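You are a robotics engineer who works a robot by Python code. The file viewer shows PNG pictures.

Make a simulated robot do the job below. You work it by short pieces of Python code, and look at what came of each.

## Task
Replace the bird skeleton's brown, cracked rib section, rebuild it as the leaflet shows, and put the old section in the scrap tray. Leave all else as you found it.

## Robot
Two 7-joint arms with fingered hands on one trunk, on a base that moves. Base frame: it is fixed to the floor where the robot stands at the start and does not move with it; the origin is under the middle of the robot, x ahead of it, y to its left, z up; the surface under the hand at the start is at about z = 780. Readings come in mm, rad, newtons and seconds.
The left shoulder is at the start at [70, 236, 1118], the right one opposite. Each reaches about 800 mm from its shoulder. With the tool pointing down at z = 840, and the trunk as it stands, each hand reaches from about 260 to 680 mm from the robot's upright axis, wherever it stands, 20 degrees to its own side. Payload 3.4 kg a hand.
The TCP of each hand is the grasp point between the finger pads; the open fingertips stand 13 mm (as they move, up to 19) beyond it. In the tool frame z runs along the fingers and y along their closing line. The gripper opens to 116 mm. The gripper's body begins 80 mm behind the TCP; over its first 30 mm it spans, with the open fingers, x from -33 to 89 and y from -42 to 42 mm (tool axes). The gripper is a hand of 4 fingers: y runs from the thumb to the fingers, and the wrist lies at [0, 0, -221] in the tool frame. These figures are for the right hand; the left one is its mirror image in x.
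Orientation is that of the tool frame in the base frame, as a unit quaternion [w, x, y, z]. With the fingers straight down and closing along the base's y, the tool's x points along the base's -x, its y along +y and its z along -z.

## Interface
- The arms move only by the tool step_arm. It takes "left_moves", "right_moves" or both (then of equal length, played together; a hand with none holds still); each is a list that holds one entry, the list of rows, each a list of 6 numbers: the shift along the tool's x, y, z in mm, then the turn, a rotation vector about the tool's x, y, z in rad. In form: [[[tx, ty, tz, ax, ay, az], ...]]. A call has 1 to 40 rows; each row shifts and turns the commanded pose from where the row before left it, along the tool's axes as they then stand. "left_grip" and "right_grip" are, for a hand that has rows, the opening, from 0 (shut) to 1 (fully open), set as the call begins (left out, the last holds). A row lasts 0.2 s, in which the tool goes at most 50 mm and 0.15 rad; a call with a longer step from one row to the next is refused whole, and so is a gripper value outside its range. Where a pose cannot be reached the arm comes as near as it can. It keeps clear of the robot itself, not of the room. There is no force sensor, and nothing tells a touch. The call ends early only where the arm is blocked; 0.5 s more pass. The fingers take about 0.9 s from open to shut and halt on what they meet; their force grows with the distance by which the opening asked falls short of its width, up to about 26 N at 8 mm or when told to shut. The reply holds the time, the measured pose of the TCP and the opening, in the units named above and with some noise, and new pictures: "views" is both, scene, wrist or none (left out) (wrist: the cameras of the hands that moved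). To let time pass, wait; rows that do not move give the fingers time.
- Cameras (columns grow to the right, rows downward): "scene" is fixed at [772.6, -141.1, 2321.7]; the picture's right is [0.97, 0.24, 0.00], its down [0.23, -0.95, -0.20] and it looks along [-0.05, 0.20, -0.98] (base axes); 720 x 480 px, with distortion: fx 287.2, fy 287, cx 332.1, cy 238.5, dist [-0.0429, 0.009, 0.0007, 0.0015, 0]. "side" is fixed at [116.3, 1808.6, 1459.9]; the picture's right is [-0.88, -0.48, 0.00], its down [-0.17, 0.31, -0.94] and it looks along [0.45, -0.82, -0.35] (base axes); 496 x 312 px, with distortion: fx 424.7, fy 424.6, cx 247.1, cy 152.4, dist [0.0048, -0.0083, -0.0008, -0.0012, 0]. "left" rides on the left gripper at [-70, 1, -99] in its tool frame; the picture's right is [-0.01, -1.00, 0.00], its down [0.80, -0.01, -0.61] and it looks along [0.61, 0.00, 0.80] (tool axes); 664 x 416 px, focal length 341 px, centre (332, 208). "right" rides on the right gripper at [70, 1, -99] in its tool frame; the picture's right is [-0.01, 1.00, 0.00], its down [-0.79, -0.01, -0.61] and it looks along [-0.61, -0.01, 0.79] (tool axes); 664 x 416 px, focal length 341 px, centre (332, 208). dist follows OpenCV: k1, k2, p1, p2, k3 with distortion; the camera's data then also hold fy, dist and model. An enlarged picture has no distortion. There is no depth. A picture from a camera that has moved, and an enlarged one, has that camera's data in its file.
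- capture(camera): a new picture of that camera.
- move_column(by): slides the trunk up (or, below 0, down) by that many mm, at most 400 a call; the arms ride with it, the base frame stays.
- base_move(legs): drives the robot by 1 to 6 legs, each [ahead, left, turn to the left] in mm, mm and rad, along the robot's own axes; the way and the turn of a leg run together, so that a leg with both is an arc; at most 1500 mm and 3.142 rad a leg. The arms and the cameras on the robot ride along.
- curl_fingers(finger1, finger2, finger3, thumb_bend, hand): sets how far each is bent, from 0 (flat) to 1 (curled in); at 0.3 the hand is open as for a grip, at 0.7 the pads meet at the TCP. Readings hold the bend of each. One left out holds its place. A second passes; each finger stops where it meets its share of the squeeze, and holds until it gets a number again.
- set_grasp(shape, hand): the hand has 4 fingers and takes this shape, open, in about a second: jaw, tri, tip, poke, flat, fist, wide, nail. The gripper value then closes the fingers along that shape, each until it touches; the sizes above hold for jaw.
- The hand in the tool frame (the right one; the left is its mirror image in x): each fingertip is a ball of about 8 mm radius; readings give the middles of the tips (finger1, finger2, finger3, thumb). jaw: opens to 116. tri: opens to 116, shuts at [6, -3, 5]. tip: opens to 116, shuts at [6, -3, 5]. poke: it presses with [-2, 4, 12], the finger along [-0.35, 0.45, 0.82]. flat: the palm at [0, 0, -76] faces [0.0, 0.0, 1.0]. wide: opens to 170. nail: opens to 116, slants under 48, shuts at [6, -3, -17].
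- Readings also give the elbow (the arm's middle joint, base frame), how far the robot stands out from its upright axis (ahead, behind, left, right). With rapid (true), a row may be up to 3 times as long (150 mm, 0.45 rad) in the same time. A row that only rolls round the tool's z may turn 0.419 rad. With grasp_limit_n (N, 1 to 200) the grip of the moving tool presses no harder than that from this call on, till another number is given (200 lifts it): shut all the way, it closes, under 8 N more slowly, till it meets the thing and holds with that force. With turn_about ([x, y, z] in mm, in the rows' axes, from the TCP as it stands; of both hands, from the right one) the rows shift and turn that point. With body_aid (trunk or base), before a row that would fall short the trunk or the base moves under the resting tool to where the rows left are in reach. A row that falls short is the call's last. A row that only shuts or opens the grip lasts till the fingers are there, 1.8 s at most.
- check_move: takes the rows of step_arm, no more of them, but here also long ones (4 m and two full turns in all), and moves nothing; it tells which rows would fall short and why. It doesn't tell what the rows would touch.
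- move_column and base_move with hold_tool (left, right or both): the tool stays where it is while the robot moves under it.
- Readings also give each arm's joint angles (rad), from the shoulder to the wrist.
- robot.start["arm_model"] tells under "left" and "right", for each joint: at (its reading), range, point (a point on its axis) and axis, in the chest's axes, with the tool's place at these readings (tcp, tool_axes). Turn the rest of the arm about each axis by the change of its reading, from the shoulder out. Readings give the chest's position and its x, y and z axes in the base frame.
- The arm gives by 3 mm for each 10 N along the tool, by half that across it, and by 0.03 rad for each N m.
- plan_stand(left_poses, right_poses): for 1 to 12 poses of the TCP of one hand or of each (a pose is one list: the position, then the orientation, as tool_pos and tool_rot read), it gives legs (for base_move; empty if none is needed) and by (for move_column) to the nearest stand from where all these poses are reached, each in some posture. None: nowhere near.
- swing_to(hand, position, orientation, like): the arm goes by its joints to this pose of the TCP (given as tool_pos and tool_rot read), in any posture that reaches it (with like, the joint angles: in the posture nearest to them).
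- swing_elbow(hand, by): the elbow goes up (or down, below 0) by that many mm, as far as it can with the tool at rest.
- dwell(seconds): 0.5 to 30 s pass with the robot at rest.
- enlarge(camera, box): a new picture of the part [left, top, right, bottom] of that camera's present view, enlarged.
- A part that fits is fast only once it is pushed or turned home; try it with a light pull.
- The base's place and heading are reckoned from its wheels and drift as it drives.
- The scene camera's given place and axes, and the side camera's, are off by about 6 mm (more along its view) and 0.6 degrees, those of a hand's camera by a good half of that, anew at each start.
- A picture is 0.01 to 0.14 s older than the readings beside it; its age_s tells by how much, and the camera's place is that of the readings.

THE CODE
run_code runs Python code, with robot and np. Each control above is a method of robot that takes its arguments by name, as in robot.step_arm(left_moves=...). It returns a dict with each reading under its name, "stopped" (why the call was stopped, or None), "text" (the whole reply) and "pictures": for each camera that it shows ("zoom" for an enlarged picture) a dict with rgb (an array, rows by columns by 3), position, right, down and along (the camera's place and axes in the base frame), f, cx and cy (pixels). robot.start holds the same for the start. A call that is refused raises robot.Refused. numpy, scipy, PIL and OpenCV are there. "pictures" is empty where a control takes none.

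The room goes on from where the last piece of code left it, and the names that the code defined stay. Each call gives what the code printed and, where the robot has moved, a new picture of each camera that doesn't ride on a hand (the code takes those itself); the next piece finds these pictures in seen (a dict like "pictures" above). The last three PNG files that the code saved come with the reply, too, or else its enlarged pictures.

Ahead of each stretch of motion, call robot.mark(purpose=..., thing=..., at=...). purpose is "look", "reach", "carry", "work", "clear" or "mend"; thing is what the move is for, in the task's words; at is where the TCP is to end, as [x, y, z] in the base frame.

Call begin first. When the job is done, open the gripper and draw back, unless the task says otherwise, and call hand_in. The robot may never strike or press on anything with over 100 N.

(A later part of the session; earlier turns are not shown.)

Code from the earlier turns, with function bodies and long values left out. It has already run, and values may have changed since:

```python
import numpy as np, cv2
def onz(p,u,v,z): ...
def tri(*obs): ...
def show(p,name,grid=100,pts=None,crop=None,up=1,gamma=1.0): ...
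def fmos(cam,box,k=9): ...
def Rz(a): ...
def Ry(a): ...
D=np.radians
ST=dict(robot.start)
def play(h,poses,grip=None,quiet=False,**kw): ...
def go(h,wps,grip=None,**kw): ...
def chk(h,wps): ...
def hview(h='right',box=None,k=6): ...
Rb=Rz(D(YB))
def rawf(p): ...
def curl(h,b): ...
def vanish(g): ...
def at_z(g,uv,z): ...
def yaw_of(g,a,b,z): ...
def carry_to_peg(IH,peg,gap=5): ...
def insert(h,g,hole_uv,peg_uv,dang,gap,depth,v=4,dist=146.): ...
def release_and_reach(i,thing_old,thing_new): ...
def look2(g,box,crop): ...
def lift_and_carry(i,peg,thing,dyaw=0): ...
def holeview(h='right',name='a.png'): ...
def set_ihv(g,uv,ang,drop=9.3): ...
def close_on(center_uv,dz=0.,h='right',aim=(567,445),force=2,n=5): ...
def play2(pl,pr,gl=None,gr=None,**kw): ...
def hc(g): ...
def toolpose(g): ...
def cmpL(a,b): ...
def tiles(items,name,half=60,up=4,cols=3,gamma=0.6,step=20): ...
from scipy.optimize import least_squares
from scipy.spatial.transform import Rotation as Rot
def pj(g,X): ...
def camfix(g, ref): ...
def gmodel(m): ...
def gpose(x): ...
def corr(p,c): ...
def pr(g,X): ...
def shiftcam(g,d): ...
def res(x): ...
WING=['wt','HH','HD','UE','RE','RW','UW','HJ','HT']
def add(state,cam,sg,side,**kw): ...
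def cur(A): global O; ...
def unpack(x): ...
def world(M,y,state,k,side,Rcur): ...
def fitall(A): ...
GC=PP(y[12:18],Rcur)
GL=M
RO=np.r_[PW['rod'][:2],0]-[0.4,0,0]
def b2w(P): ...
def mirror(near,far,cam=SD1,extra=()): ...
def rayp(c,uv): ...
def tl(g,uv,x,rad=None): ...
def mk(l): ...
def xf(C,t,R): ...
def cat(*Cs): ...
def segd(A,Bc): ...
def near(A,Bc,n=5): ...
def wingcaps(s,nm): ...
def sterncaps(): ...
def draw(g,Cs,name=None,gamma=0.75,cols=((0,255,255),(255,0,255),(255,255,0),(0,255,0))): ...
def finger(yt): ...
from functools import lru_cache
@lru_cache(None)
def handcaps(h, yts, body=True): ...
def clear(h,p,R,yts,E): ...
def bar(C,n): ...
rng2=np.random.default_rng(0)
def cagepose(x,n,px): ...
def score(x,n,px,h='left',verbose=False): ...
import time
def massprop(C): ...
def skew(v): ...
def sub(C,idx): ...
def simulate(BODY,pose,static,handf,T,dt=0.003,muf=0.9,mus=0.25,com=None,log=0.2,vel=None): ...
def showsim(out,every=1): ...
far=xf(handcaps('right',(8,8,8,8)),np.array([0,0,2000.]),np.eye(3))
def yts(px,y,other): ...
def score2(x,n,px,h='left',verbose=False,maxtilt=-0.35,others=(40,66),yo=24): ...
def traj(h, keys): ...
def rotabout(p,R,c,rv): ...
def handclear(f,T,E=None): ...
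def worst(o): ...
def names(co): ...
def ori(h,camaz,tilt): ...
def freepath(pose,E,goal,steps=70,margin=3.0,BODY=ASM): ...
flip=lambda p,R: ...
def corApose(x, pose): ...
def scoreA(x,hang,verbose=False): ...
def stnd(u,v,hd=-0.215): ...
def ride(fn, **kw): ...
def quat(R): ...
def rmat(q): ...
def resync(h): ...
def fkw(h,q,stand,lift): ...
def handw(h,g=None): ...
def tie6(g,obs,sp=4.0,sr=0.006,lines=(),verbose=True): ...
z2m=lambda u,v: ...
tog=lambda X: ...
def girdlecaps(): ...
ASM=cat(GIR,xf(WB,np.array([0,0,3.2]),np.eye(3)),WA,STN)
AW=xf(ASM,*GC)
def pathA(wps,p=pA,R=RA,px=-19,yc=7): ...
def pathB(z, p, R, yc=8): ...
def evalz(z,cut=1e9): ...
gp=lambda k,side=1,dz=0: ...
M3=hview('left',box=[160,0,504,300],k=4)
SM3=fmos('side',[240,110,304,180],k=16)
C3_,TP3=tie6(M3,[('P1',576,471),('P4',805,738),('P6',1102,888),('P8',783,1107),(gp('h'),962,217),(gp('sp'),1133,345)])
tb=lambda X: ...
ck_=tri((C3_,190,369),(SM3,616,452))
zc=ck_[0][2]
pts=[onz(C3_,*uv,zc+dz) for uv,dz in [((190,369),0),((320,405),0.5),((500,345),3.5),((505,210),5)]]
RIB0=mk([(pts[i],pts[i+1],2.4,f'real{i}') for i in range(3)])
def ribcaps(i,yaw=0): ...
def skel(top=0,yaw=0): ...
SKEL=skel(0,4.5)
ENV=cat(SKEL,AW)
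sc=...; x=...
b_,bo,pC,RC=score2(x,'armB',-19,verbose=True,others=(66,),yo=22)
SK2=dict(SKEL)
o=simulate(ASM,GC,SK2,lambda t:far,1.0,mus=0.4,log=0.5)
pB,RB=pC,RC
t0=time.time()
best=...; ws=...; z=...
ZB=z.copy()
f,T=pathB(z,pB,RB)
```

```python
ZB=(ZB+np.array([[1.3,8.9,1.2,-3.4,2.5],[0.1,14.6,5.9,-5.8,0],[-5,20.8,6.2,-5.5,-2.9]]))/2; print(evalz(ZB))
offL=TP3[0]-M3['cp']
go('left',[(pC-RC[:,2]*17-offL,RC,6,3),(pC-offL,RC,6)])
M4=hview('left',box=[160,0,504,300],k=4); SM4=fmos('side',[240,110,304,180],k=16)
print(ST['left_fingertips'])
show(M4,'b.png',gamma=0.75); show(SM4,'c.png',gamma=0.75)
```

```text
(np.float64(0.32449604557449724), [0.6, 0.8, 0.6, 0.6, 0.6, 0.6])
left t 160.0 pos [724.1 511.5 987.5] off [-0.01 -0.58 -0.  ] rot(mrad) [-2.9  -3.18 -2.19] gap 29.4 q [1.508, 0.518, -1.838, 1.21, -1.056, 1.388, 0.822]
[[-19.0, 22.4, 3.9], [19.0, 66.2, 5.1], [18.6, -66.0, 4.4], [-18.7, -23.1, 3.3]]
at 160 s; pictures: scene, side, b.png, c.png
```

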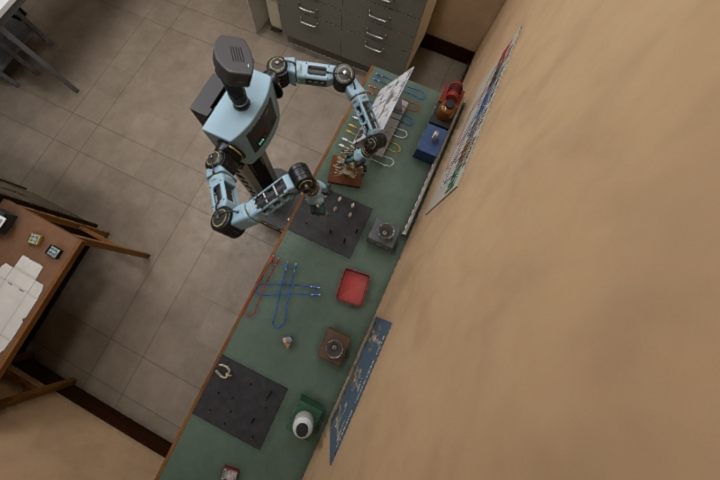

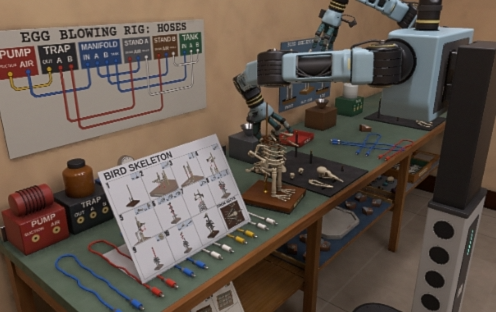

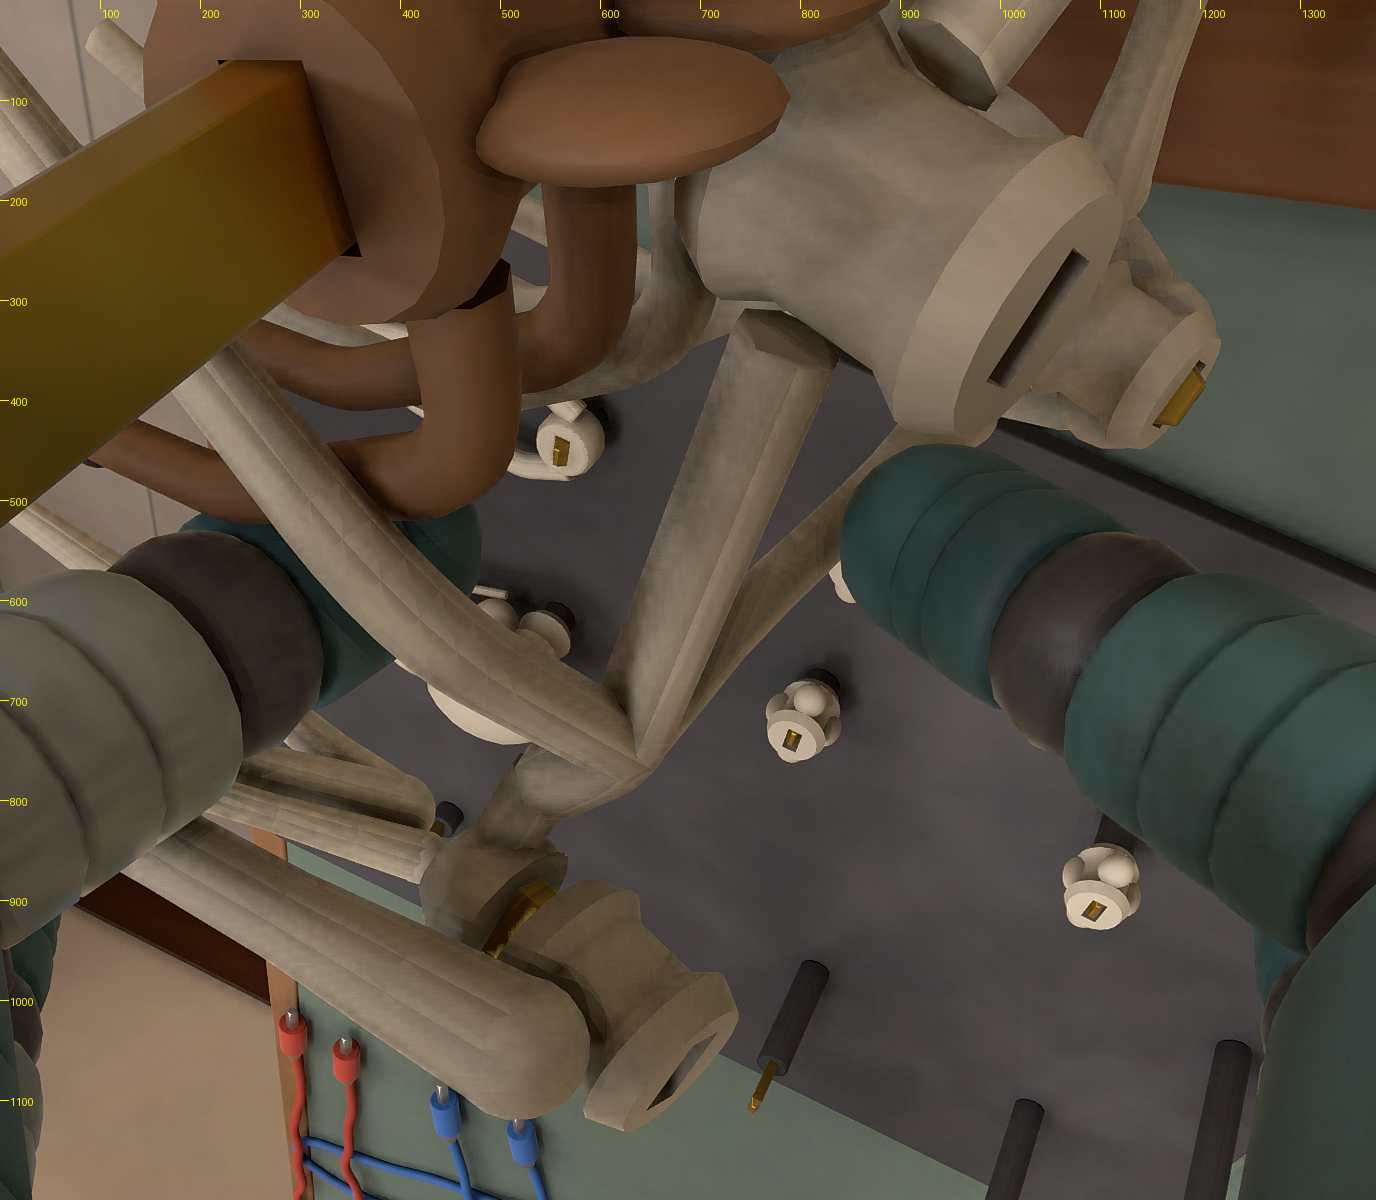

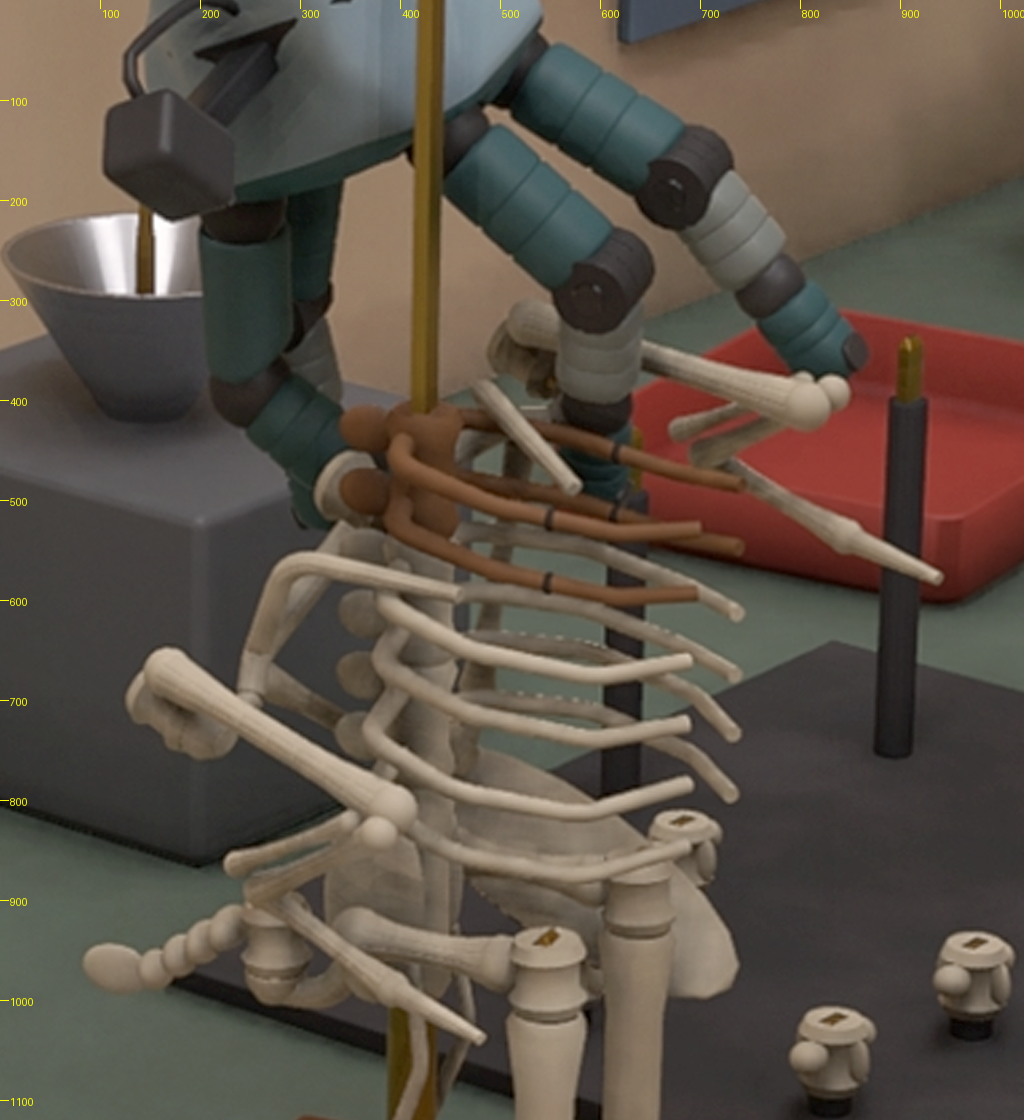

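```python
C4_,TP4=tie6(M4,[('P1',561,452),('P4',792,741),('P6',1095,911),('P8',753,1109),(gp('h'),1038,318),(gp('sp'),1190,400)])
print('target',pC,np.degrees(Rot.from_matrix(TP4[1]@RC.T).as_rotvec()))
for y_ in (15,8): print(y_,near(xf(handcaps('left',yts(-19,y_,66)),*TP4),ENV,5))
dd=pC-TP4[0]
if np.abs(dd).max()<1.0:
    curl('left',[0.70,0.3,0.3,0.70])
    M5=hview('left',box=[160,0,504,300],k=4); SM5=fmos('side',[240,110,304,180],k=16)
    show(M5,'b.png',gamma=0.75); show(SM5,'c.png',gamma=0.75)
```

```text
tie [-0.2  1.1  0.5] [-0.05  0.09 -0.12] res [-0.9  1.1  0.8 -1.3  0.4  0.  -0.6  0.1  0.3 -0.8 -0.1  0.9 -0.1  0.3  0.3 -0.3  0.5 -0.4] tool [723.9 513.1 987.4] tool-cmd [-0.2  1.  -0.1]
target [724.48 513.37 987.64] [-0.14 -0.09 -0.26]
15 [('mid-x+y', 'rib0-2', 0.4), ('mid-x+y', 'rib0-1', 0.4), ('tip-x+y', 'rib0-1', 0.6), ('tip-x+y', 'rib0-2', 0.6), ('tip-x+y', 'rib1-2', 2.2)]
8 [('tip-x-y', 'corB', 0.4), ('mid-x+y', 'rib0-1', 0.5), ('mid-x+y', 'rib0-2', 1.0), ('mid-x+y', 'scapB', 2.0), ('tip-x+y', 'rib0-1', 2.8)]
160.9 [[-19.2, 7.9, 5.2], [19.0, 66.2, 5.1], [18.6, -66.0, 4.4], [-18.8, -8.7, 5.2]] [0.7, 0.3, 0.3, 0.7] 1.6
at 161 s; pictures: scene, side, b.png, c.png
```

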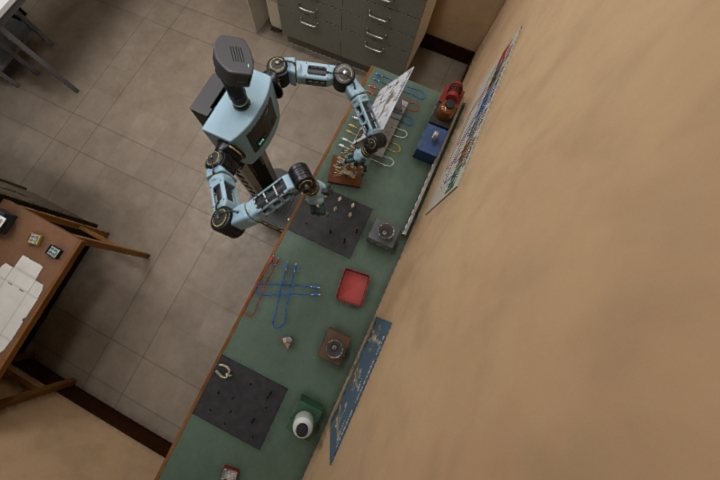

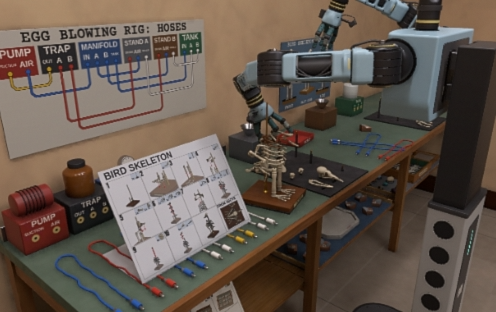

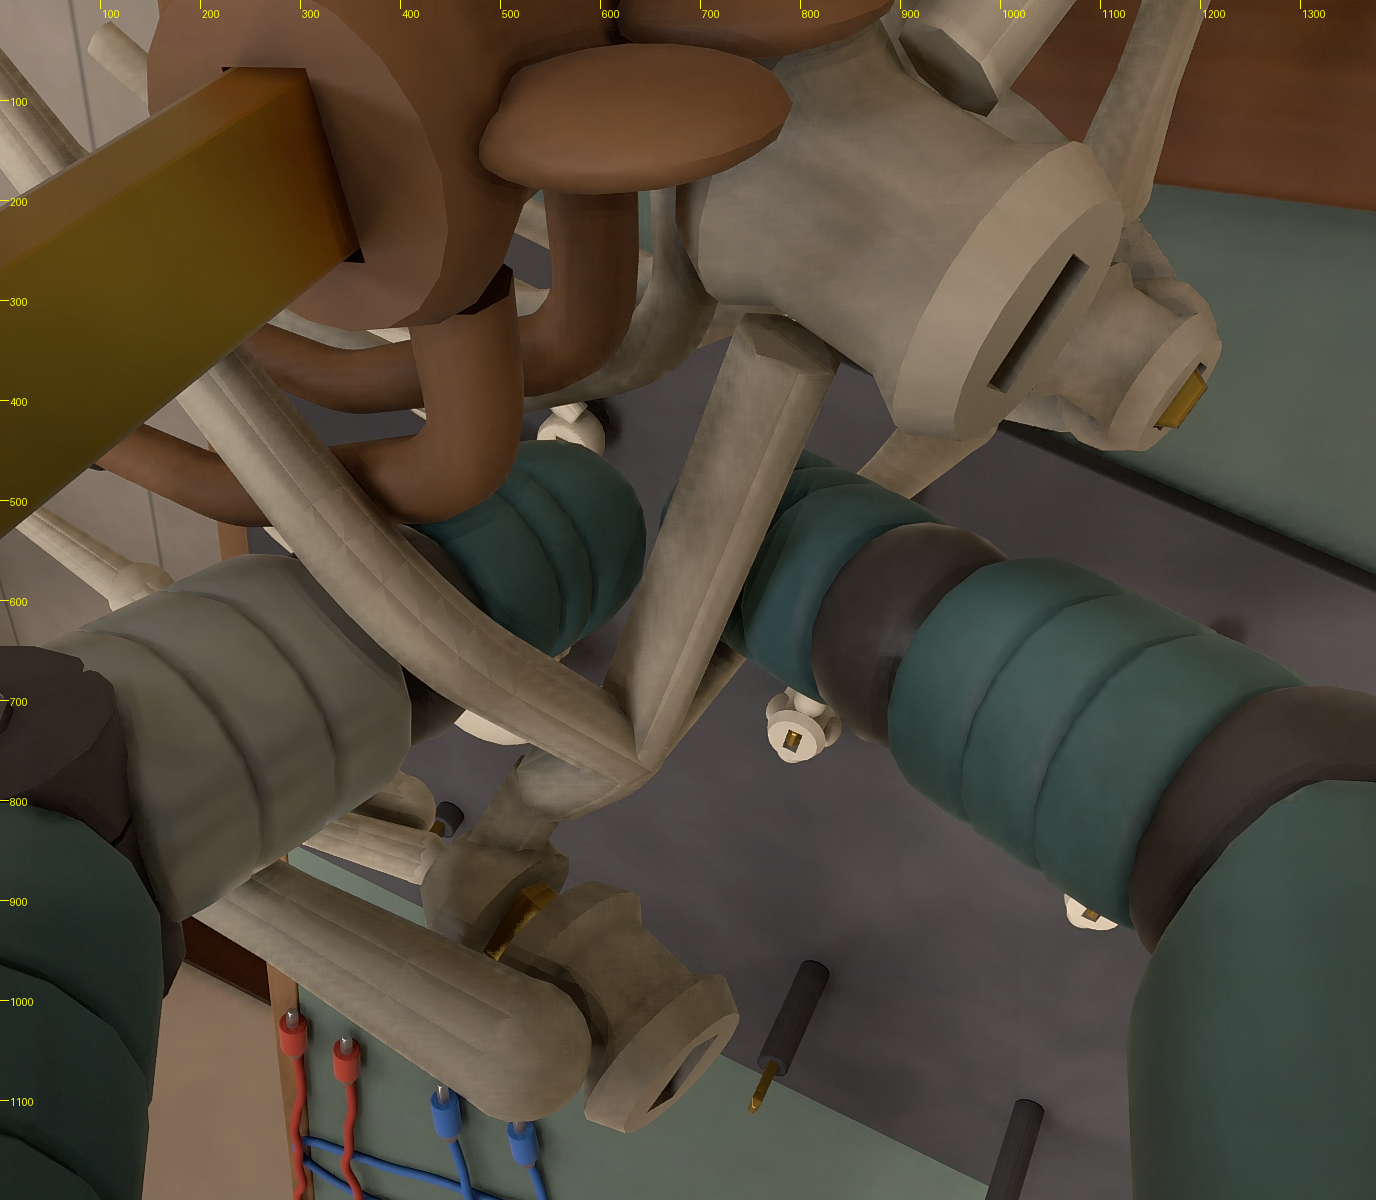

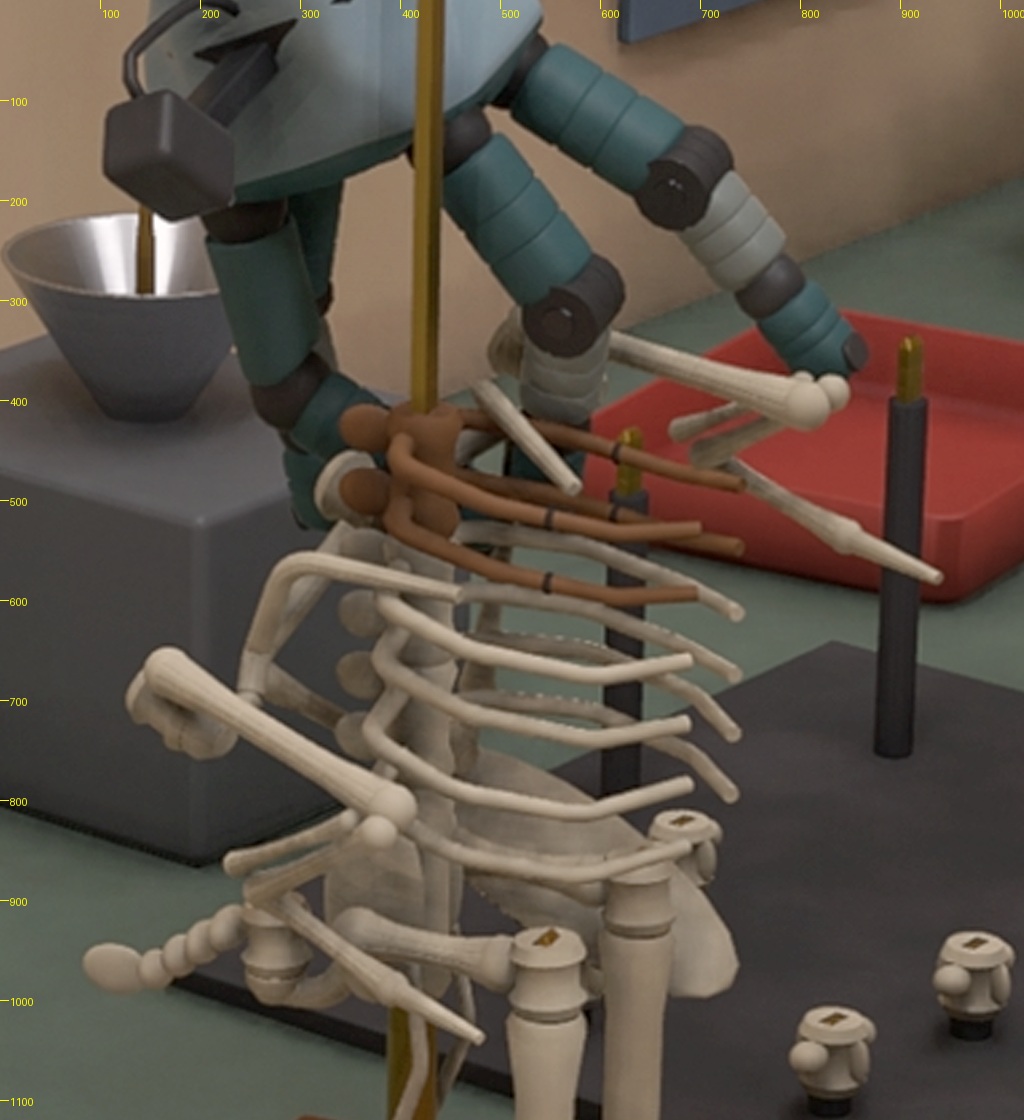

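```python
offL=TP4[0]-M4['cp']
f,T=pathB(ZB,pC,RC); print(handclear(f,T),T)
ts=[0.35,0.5,0.65,0.8,0.95,1.05]
ps=[(f.pose(t)[0]-offL,f.pose(t)[1]) for t in ts]
robot.mark(purpose='mend',thing='fallen shoulder piece: unhook it from the ribs',at=[float(v) for v in f.pose(99)[0]])
play('left',ps)
M6=hview('left',box=[160,0,504,300],k=4); SM6=fmos('side',[240,110,304,180],k=16); TM6=fmos('scene',[335,135,375,181],k=24)
print(ST['left_fingertips'])
show(M6,'b.png',gamma=0.75); show(SM6,'c.png',gamma=0.75); show(TM6,'a.png',gamma=0.75)
```

```text
(0.5, 'rib0-1', 'mid-x+y') 1.65
left t 162.7 pos [741.7 514.5 998.4] off [-0.54  0.41 -0.24] rot(mrad) [-3.72  1.25  0.53] gap 1.3 q [1.574, 0.459, -1.878, 1.187, -1.133, 1.417, 0.908]
[[-19.2, 7.9, 5.2], [19.0, 66.2, 5.1], [18.6, -66.0, 4.4], [-18.2, -7.9, 4.3]]
at 163 s; pictures: scene, side, b.png, c.png, a.png
```

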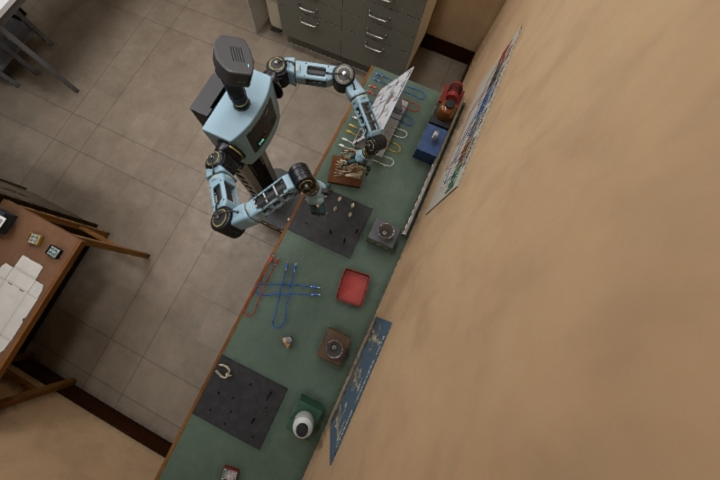

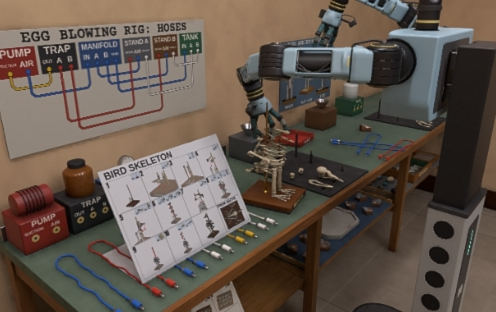

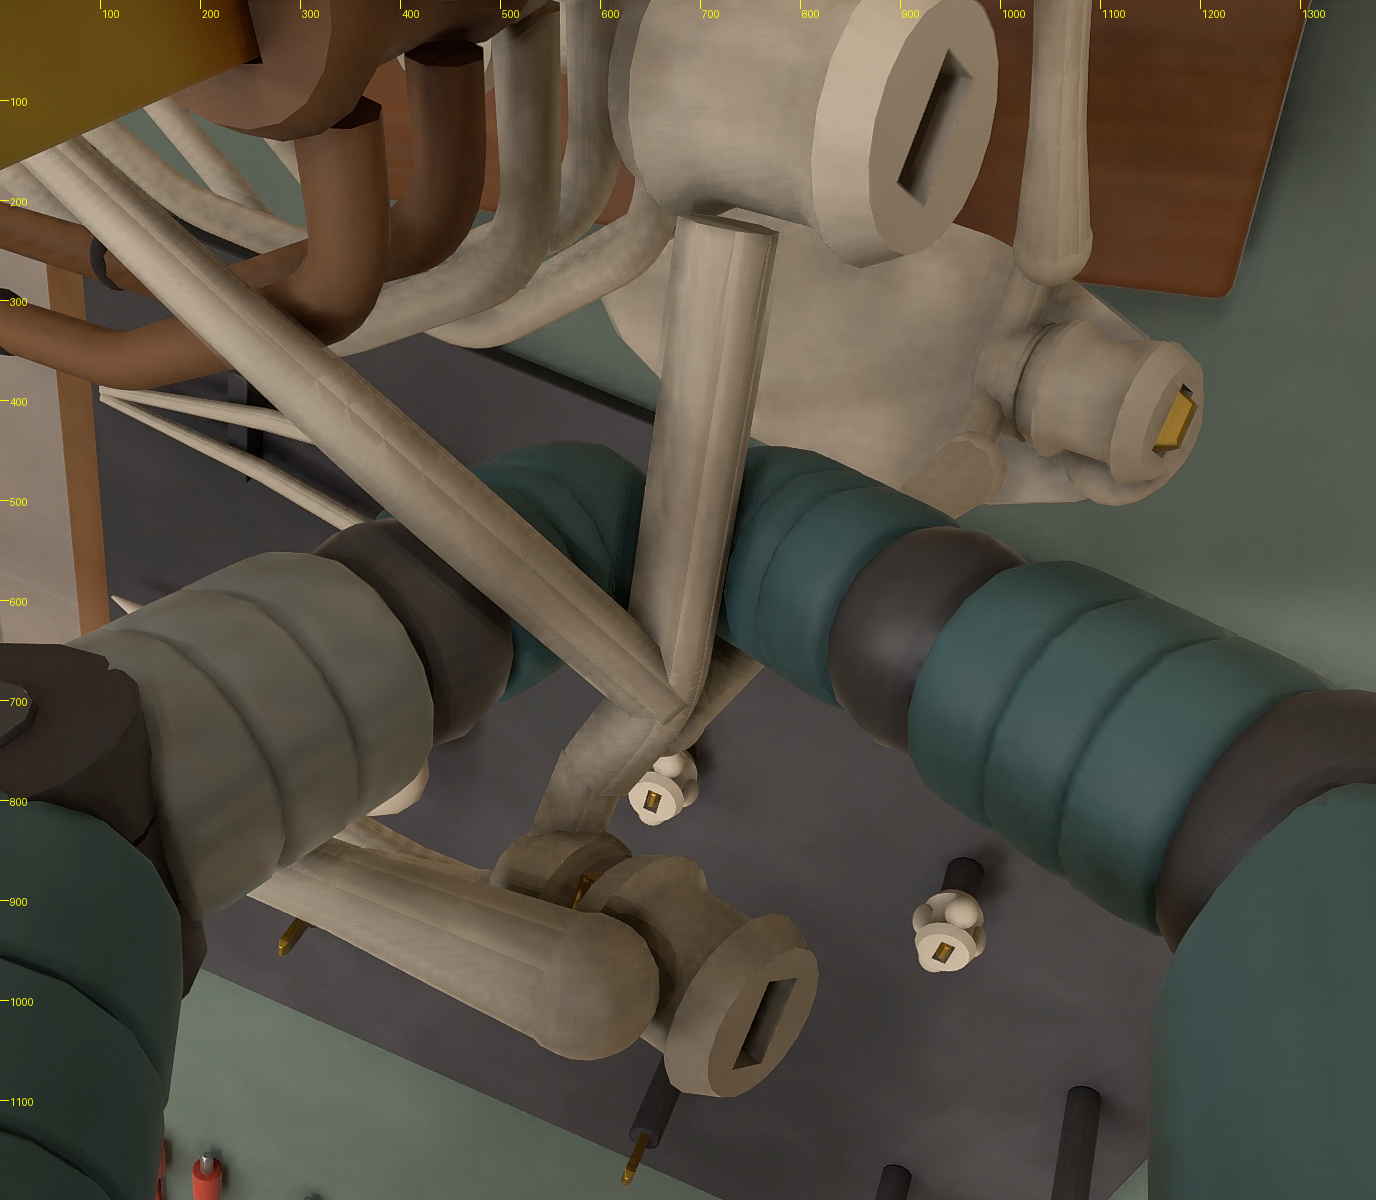

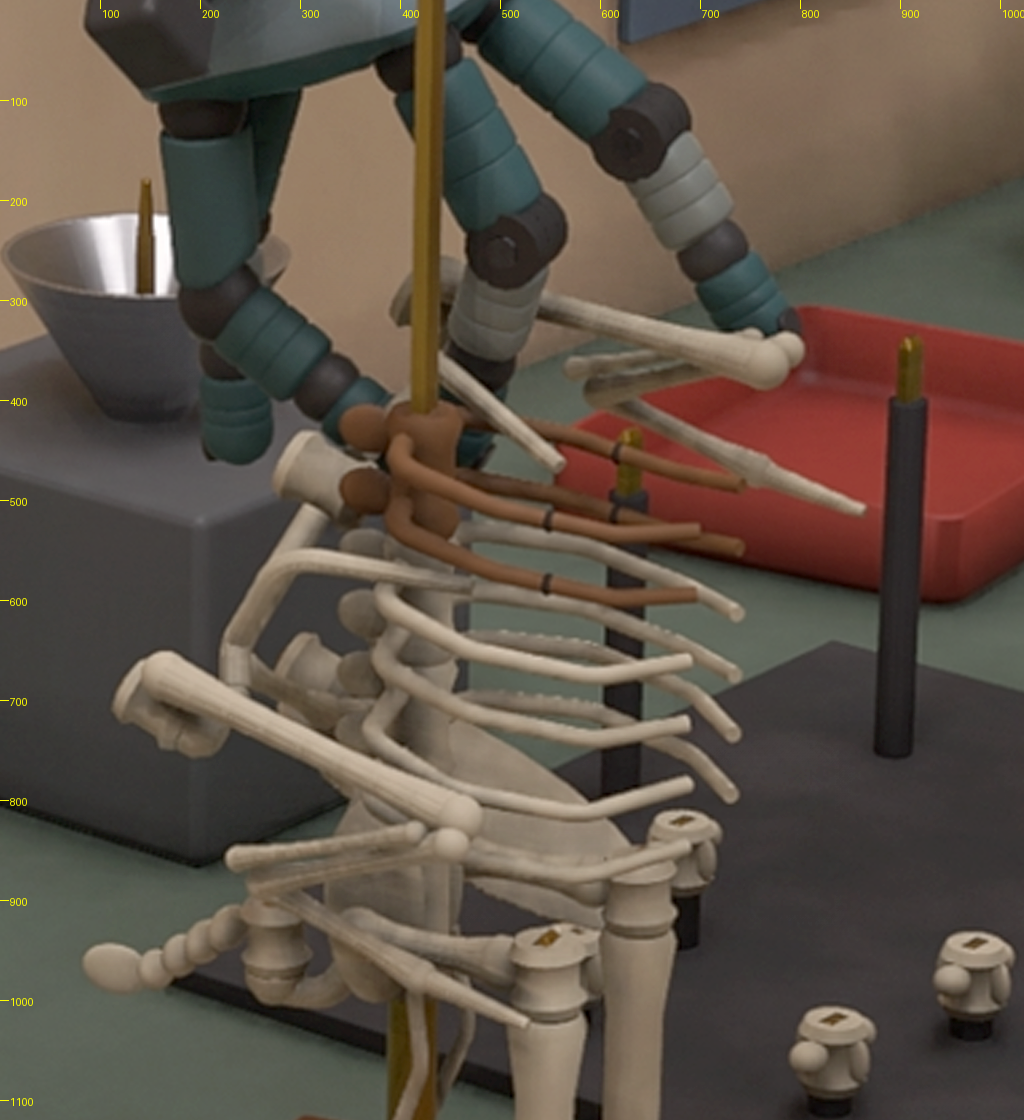

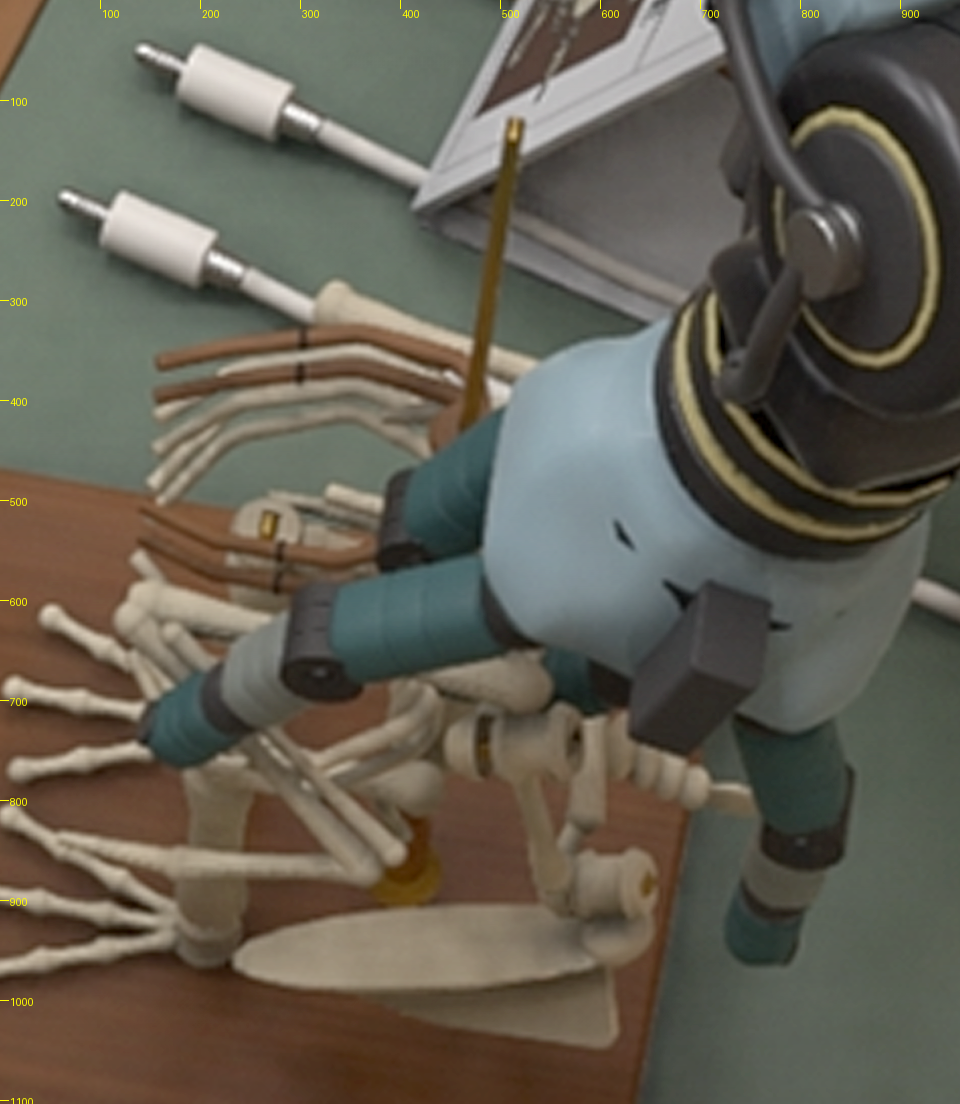

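```python
def fitasm(obs,pose0,wB=3.2,verbose=True):
    def P(k,side): return (np.zeros(3) if k=='h' else GL[k]*[1,side,1])+([0,0,wB] if (k in WING and side>0) else 0)
    def res(x):
        t=pose0[0]+x[:3]; R=Rot.from_rotvec(x[3:]).as_matrix()@pose0[1]; r=[]
        for cam,k,side,uv in obs:
            X=t+R@P(k,side); sg=(2.5 if k in('HD','UE','RE','RW','UW','HJ','HT','TIP','KC','KL') else 0.6)*cam['f']/np.linalg.norm(X-cam['position'])
            r+=list((pj(cam,X)-uv)/sg)
        return np.array(r)
    s=least_squares(res,np.zeros(6),x_scale='jac',loss='soft_l1'); t=pose0[0]+s.x[:3]; R=Rot.from_rotvec(s.x[3:]).as_matrix()@pose0[1]
    if verbose: print('fit',t.round(1),'up',R[2].round(2),'res',s.fun.round(1))
    return t,R
C6_=shiftcam(hc(M6),np.r_[C4_['position']-hc(M4)['position'],0,0,0])
G6_=fitasm([(C6_,'h',1,(935,127)),(C6_,'sp',1,(1184,420)),(C6_,'wt',1,(765,1025)),(C6_,'ck',-1,(1052,245)),(SM6,'st',-1,(470,585)),(SM6,'sk',-1,(290,565)),(SM6,'st',1,(560,465)),(SM6,'HH',-1,(160,675)),(SM6,'UE',-1,(452,845)),(SM6,'HT',-1,(527,1022)),(SM6,'HT',1,(863,510)),(TM6,'sp',1,(648,882)),(TM6,'TIP',1,(236,960))],GC)
print(near(xf(ASM,*G6_),SKEL,8)); print(near(xf(ASM,*G6_),xf(handw('left'),offL,np.eye(3)),5))
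o=simulate(ASM,GC,SK2,f,1.05,dt=0.005,mus=0.4,muf=0.7,log=0.35); showsim(o)
p6,R6=f.pose(1.05); p7,R7=f.pose(99)
for nm,wp in (('plan',[(p7,R7,.6),(p7+[30,-2,20],R7,.8)]),('lowY',[(p7+[0,2,-2],R7,.6),(p7+[30,0,14],R7,.8)])):
    ks=[(0,p6,R6,yts(-19,8,66)),(0.3,p6,R6,yts(-19,8,66))]; t=0.3
    for p,R,dt in wp: t+=dt; ks.append((t,p,R,yts(-19,8,66)))
    g=traj('left',ks); o=simulate(ASM,G6_,SKEL,g,t+0.3,mus=0.4,muf=0.7,log=0.2); print(nm); showsim(o)
```

```text
fit [757.5 566.7 994.1] up [0.76 0.52 0.39] res [ 1.  -0.8 -1.   0.8 -0.8 -0.6  1.5 -0.6  0.2  0.3  0.6 -2.8 -1.1  0.3  1.  -0.   0.7 -1.1  1.1 -1.3 -0.   0.2  1.   1.3 -1.7 -3.5]
[('fingA', 'leg', 0.9), ('hookB', 'rib0-1', 1.1), ('hookB', 'rib0-0', 1.9), ('hookA', 'rib2+0', 2.0), ('hookA', 'rib2+1', 2.3), ('hub', 'sp1', 2.5), ('hookA', 'rib1+1', 2.5), ('hookA', 'rib1+0', 2.7)]
[('armB', 'tip-x-y', -2.0), ('scapB', 'tip-x+y', 0.4), ('scapB', 'mid-x+y', 2.2), ('corB', 'tip-x-y', 2.2), ('ulnaB', 'tip+x+y', 3.2)]
0.0 [749. 560. 989.] up(g) [0.82 0.47 0.33] yawZ -12 
0.35 [749. 559. 987.] up(g) [0.82 0.5  0.27] yawZ -13 hookB/rib0-1:0.46 armA/sp2:0.09 hookA/rib2+0:0.08 hookA/rib2+1:0.04 plate/leg:0.06 scapB/tip-x+y:0.02
0.7 [752. 564. 992.] up(g) [0.77 0.54 0.34] yawZ -3 armB/tip-x-y:0.44 scapB/tip-x+y:0.28 hookB/rib0-1:0.06 hookA/rib2+0:0.05 hookA/rib2+1:0.03
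1.05 [758. 565. 995.] up(g) [0.74 0.56 0.38] yawZ 2 armB/tip-x-y:0.42 scapB/tip-x+y:0.2 hookA/rib2+0:0.08
plan
0.0 [757. 567. 994.] up(g) [0.76 0.52 0.39] yawZ 4 
0.2 [758. 566. 993.] up(g) [0.73 0.57 0.36] yawZ 2 armB/tip-x-y:0.58 scapB/tip-x+y:0.22 hookA/rib2+0:0.08
0.4 [761. 565. 994.] up(g) [0.73 0.58 0.37] yawZ 1 armB/tip-x-y:0.54 scapB/tip-x+y:0.22 hookA/rib2+0:0.06
0.6 [767. 564. 996.] up(g) [0.72 0.59 0.38] yawZ 2 armB/tip-x-y:0.18 scapB/tip-x+y:0.42 humB/mid-x+y:0.33 fingA/leg:0.02
0.8 [773. 563. 998.] up(g) [0.72 0.59 0.38] yawZ 2 armB/tip-x-y:0.32 scapB/tip-x+y:0.38 humB/mid-x+y:0.31 fingA/femur:0.05
1.01 [ 779.  562. 1001.] up(g) [0.71 0.59 0.38] yawZ 3 armB/tip-x-y:0.21 scapB/tip-x+y:0.57 humB/mid-x+y:0.31
1.21 [ 786.  562. 1006.] up(g) [0.7  0.6  0.38] yawZ 5 armB/tip-x-y:0.48 scapB/tip-x+y:0.85 humB/mid-x+y:0.26
1.41 [ 793.  561. 1010.] up(g) [0.68 0.62 0.39] yawZ 7 armB/tip-x-y:0.4 scapB/tip-x+y:0.76 humB/mid-x+y:0.24
1.61 [ 800.  561. 1015.] up(g) [0.67 0.63 0.39] yawZ 9 armB/tip-x-y:0.35 scapB/tip-x+y:0.48 humB/mid-x+y:0.17
1.81 [ 803.  561. 1017.] up(g) [0.67 0.63 0.39] yawZ 9 armB/tip-x-y:0.42 scapB/tip-x+y:0.39 humB/mid-x+y:0.13
lowY
0.0 [757. 567. 994.] up(g) [0.76 0.52 0.39] yawZ 4 
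0.2 [758. 566. 993.] up(g) [0.73 0.57 0.36] yawZ 2 armB/tip-x-y:0.58 scapB/tip-x+y:0.22 hookA/rib2+0:0.08
0.4 [761. 566. 993.] up(g) [0.73 0.58 0.36] yawZ 1 armB/tip-x-y:0.53 scapB/tip-x+y:0.22 hookA/rib2+0:0.06
0.6 [766. 565. 994.] up(g) [0.72 0.59 0.37] yawZ 3 armB/tip-x-y:0.33 scapB/tip-x+y:0.32 hookB/rib0-0:0.04 hookA/rib2+0:0.04 humB/mid-x+y:0.09
0.8 [771. 565. 995.] up(g) [0.74 0.59 0.34] yawZ 3 armB/tip-x-y:0.25 scapB/tip-x+y:0.24 hookB/rib0-0:0.17 fingA/femur:0.04
1.01 [778. 565. 998.] up(g) [0.73 0.59 0.33] yawZ 4 armB/tip-x-y:0.36 scapB/tip-x+y:0.36 hookB/rib0-0:0.07 humB/mid-x+y:0.08 fingA/femur:0.03
1.21 [ 785.  564. 1002.] up(g) [0.72 0.6  0.34] yawZ 5 armB/tip-x-y:0.45 scapB/tip-x+y:0.8 humB/mid-x+y:0.22
1.41 [ 791.  564. 1005.] up(g) [0.7  0.62 0.35] yawZ 8 armB/tip-x-y:0.43 scapB/tip-x+y:0.76 humB/mid-x+y:0.21
1.61 [ 798.  564. 1009.] up(g) [0.68 0.64 0.36] yawZ 10 armB/tip-x-y:0.32 scapB/tip-x+y:0.45 humB/mid-x+y:0.14
1.81 [ 802.  564. 1010.] up(g) [0.68 0.64 0.36] yawZ 10 armB/tip-x-y:0.45 scapB/tip-x+y:0.25 humB/mid-x+y:0.07 fingA/pelvis:0.02
at 163 s; pictures: none, as the robot has not moved
```

```python
@lru_cache(None)
def handcaps(h,yts,body=True):
    l=[]
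    for (x,s),yt in zip(((19,1),(19,-1),(-19,1),(-19,-1)),yts):
        T,Dp,P,Bs=finger(yt); f=lambda q:(x,s*q[0],q[1]); nm=f'{"+" if x>0 else "-"}x{"+" if s>0 else "-"}y'
        m=Dp+(P-Dp)*0.2
        l+=[(f(T),f(Dp),8,'tip'+nm),(f(m),f(P),9.8,'mid'+nm),(f(P),f(Bs),11.5,'prox'+nm)]
    if body:
        cx=-70 if h=='left' else 70
        l+=[((x,-27,-92),(x,27,-92),16,'palm') for x in (-17,0,17)]+[((0,0,-122),(0,0,-240),43,'wrist'),((cx*1.08,0,-108),(cx*1.2,0,-122),19,'cam')]
    return mk(l)
h2=tri((TM6,700,665),(SM6,135,30))[0]; Rt=rmat(ST['left_tool_rot']); print('housing',(Rt.T@(h2-np.array(ST['left_tool_pos']))).round(0))
print('on x planes',[(Rt.T@(X-np.array(ST['left_tool_pos']))).round(0) for X in [onz(TM6,700,665,z_) for z_ in (1080,1100,1120,1140)]])
cw=lambda c,R:(np.array(c,float)-R@[-19,0,-8],R)
c7=p7+R7@[-19,0,-8]; print(c7)
Rv=lambda az,tilt=0,fw=0:Ry(-D(fw))@ori('left',az,tilt)
WP=[(p6,R6,0),(p7,R7,.6),(*cw(c7+[32,-2,20],Ry(-D(5))@R7),.6),(*cw(c7+[62,-5,55],Rv(90,-5,-8)),.8),(*cw(c7+[55,-5,150],Rv(85,0,5)),.8),(*cw([790,545,1270],Rv(60,0,10)),.9),(*cw([710,620,1280],Rv(-15,0,12)),1.2),(*cw([620,720,1270],Rv(-90,0,10)),1.3)]
ks=[];t=0
for p,R,dt in WP: t+=dt; ks.append((t,p,R,yts(-19,7,66)))
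g=traj('left',ks); o=simulate(ASM,G6_,SKEL,g,t+1.0,mus=0.4,muf=0.7,log=0.4)
for tt,p,R,fc in o: print(tt,p.round(0),R[2].round(2),near(xf(ASM,p,R),SKEL,1),' '.join(f'{a}/{b}:{v}' for (a,b),v in fc.items()))
chk('left',[(p-offL,R,30) for p,R,dt in WP[1:]])
```

```text
housing [  7. -31. -84.]
on x planes [array([ 24.,  -9., -87.]), array([  36.,   -2., -105.]), array([  48.,    5., -123.]), array([  60.,   12., -141.])]
[ 760.28  530.14 1011.04]
0.0 [758. 567. 994.] [0.76 0.52 0.39] [('fingA', 'leg', 0.9)] armB/tip-x-y:0.02 scapB/tip-x+y:0.02
0.4 [769. 565. 998.] [0.73 0.58 0.36] [('hookA', 'rib1+0', -0.3)] armB/tip-x-y:3.28 scapB/tip-x+y:3.5 fingA/leg:0.84 hookA/rib1+1:1.33 humB/mid-x+y:0.59 hookA/rib1+0:0.73 fingA/femur:0.27
0.8 [ 785.  564. 1008.] [0.69 0.57 0.45] [('fingA', 'femur', -0.0)] armB/tip-x-y:1.09 scapB/tip-x+y:1.44 hookA/rib1+0:1.21 humB/mid-x+y:0.65 fingA/femur:0.55
1.2 [ 806.  563. 1021.] [0.61 0.59 0.53] [('fingA', 'pelvis', 5.0)] armB/tip-x-y:1.18 scapB/tip-x+y:1.09 humB/mid-x+y:0.42
1.6 [ 821.  562. 1038.] [0.54 0.62 0.57] [('fingA', 'tail', 22.5)] armB/tip-x-y:1.1 scapB/tip-x+y:0.72 humB/mid-x+y:0.24
2.0 [ 836.  560. 1056.] [0.5  0.62 0.6 ] [('humA', 'sp2', 40.3)] armB/tip-x-y:0.58 scapB/tip-x+y:0.16 humB/mid-x+y:0.12 ulnaB/tip+x+y:0.03
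2.39 [ 835.  560. 1106.] [0.49 0.56 0.67] [('fingA', 'sp2', 51.6)] armB/tip-x-y:0.54 corB/tip-x-y:0.05 scapB/tip-x+y:0.08 humB/mid-x+y:0.17 ulnaB/tip+x+y:0.1
2.79 [ 833.  560. 1156.] [0.46 0.48 0.75] [('hookB', 'rod', 52.2)] armB/tip-x-y:0.55 corB/tip-x-y:0.09 scapB/tip-x+y:0.02 humB/mid-x+y:0.17 ulnaB/tip+x+y:0.15
3.19 [ 828.  565. 1205.] [0.52 0.46 0.72] [('humB', 'rod', 65.7)] armB/tip-x-y:0.66 corB/tip-x-y:0.08 scapB/tip-x+y:0.39 humB/mid-x+y:0.29 ulnaB/tip+x+y:0.13
3.59 [ 822.  569. 1254.] [0.58 0.42 0.7 ] [('plate', 'rod', 64.2)] armB/tip-x-y:0.68 corB/tip-x-y:0.04 scapB/tip-x+y:0.47 humB/mid-x+y:0.34 ulnaB/tip+x+y:0.15
3.99 [ 809.  579. 1271.] [0.68 0.39 0.62] [('plate', 'rod', 30.2)] armB/tip-x-y:0.66 scapB/tip-x+y:0.58 humB/mid-x+y:0.4 ulnaB/tip+x+y:0.17
4.39 [ 785.  586. 1274.] [0.77 0.38 0.52] [('keel2', 'rod', 29.7)] armB/tip-x+y:0.06 armB/tip-x-y:0.85 scapB/tip-x+y:0.78 humB/mid-x+y:0.5 ulnaB/tip+x+y:0.21
4.79 [ 750.  595. 1276.] [0.81 0.4  0.44] [('keel2', 'rod', 46.2)] armB/tip-x+y:0.56 armB/tip-x-y:0.79 scapB/tip-x+y:0.24 humB/mid-x+y:0.47 ulnaB/tip+x+y:0.21
5.19 [ 712.  611. 1272.] [0.82 0.45 0.36] [('ulnaA', 'rod', 79.4)] armB/tip-x+y:0.39 armB/tip-x-y:0.82 scapB/tip-x+y:0.4 humB/mid-x+y:0.47 ulnaB/tip+x+y:0.2
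5.59 [ 671.  637. 1267.] [0.8  0.52 0.31] [('handA', 'rod', 68.5)] armB/tip-x+y:0.26 armB/tip-x-y:0.77 scapB/tip-x+y:0.44 humB/mid-x+y:0.43 ulnaB/tip+x+y:0.17
5.99 [ 628.  670. 1261.] [0.76 0.58 0.29] [('fingA', 'rod', 79.0)] armB/tip-x+y:0.19 armB/tip-x-y:0.67 scapB/tip-x+y:0.38 humB/mid-x+y:0.36 ulnaB/tip+x+y:0.14
6.38 [ 606.  691. 1258.] [0.73 0.61 0.29] [('fingA', 'rod', 85.8)] armB/tip-x+y:0.09 armB/tip-x-y:0.62 scapB/tip-x+y:0.25 humB/mid-x+y:0.33 ulnaB/tip+x+y:0.2
6.78 [ 606.  691. 1258.] [0.73 0.61 0.29] [('fingA', 'rod', 85.8)] armB/tip-x-y:0.59 scapB/tip-x+y:0.18 humB/mid-x+y:0.28 ulnaB/tip+x+y:0.24
7.18 [ 606.  691. 1258.] [0.73 0.61 0.29] [('fingA', 'rod', 85.8)] armB/tip-x-y:0.59 scapB/tip-x+y:0.18 humB/mid-x+y:0.28 ulnaB/tip+x+y:0.24
32 rows
every row is in reach
left fingertips at the last pose, as now bent (base frame): [[629.0, 719.0, 1258.0], [687.0, 757.0, 1269.0], [557.0, 757.0, 1246.0], [613.0, 719.0, 1257.0]]
at 163 s; pictures: scene, side
```

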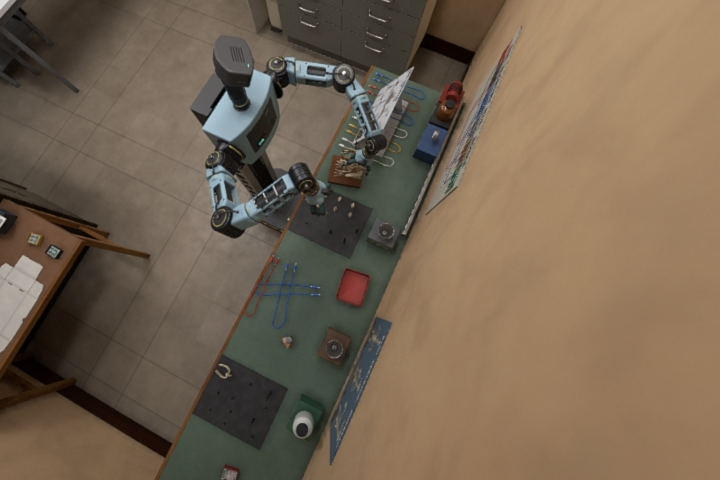

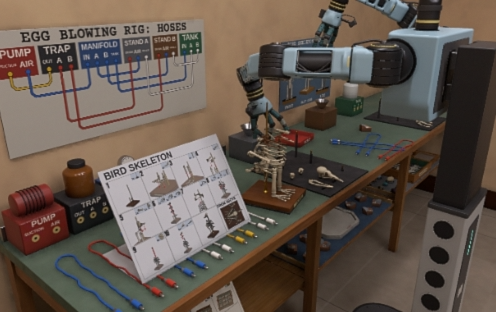

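```python
@lru_cache(None)
def handcaps(h,yts,body=True):
    l=[]
    for (x,s),yt in zip(((19,1),(19,-1),(-19,1),(-19,-1)),yts):
        T,Dp,P,Bs=finger(yt); f=lambda q:(x,s*q[0],q[1]); nm=f'{"+" if x>0 else "-"}x{"+" if s>0 else "-"}y'
        m=Dp+(P-Dp)*0.2
        l+=[(f(T),f(Dp),8,'tip'+nm),(f(m),f(P),9.8,'mid'+nm),(f(P),f(Bs),11.5,'prox'+nm)]
    if body:
        cx=-70 if h=='left' else 70
        l+=[((x,-27,-92),(x,27,-92),16,'palm') for x in (-17,0,17)]+[((0,0,-122),(0,0,-240),43,'wrist'),((cx*1.08,0,-108),(cx*1.2,0,-122),19,'cam'),((-cx*0.8,0,-118),(-cx*0.95,0,-130),19,'cam2')]
    return mk(l)
pa_,Ra_=cw(c7+[32,-2,19],Ry(-D(3))@R7)
robot.mark(purpose='mend',thing='fallen shoulder piece: unhook it from the ribs',at=[float(v) for v in pa_])
go('left',[(p7-offL,R7,6,5),(pa_-offL,Ra_,9)])
M7=hview('left',box=[160,0,504,300],k=4); SM7=fmos('side',[230,110,300,180],k=16)
print(ST['left_fingertips'])
show(M7,'b.png',gamma=0.75); show(SM7,'c.png',gamma=0.75)
```

```text
left t 165.3 pos [ 791.3  507.  1023.6] off [ 0.81 -0.79  0.36] rot(mrad) [-4.07 -0.25 -0.29] gap 0.0 q [1.592, 0.293, -1.864, 0.878, -1.15, 1.527, 0.747]
[[-19.2, 7.9, 5.2], [19.0, 66.2, 5.1], [18.6, -66.0, 4.4], [-19.6, -6.0, 5.2]]
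at 165 s; pictures: scene, side, b.png, c.png
```

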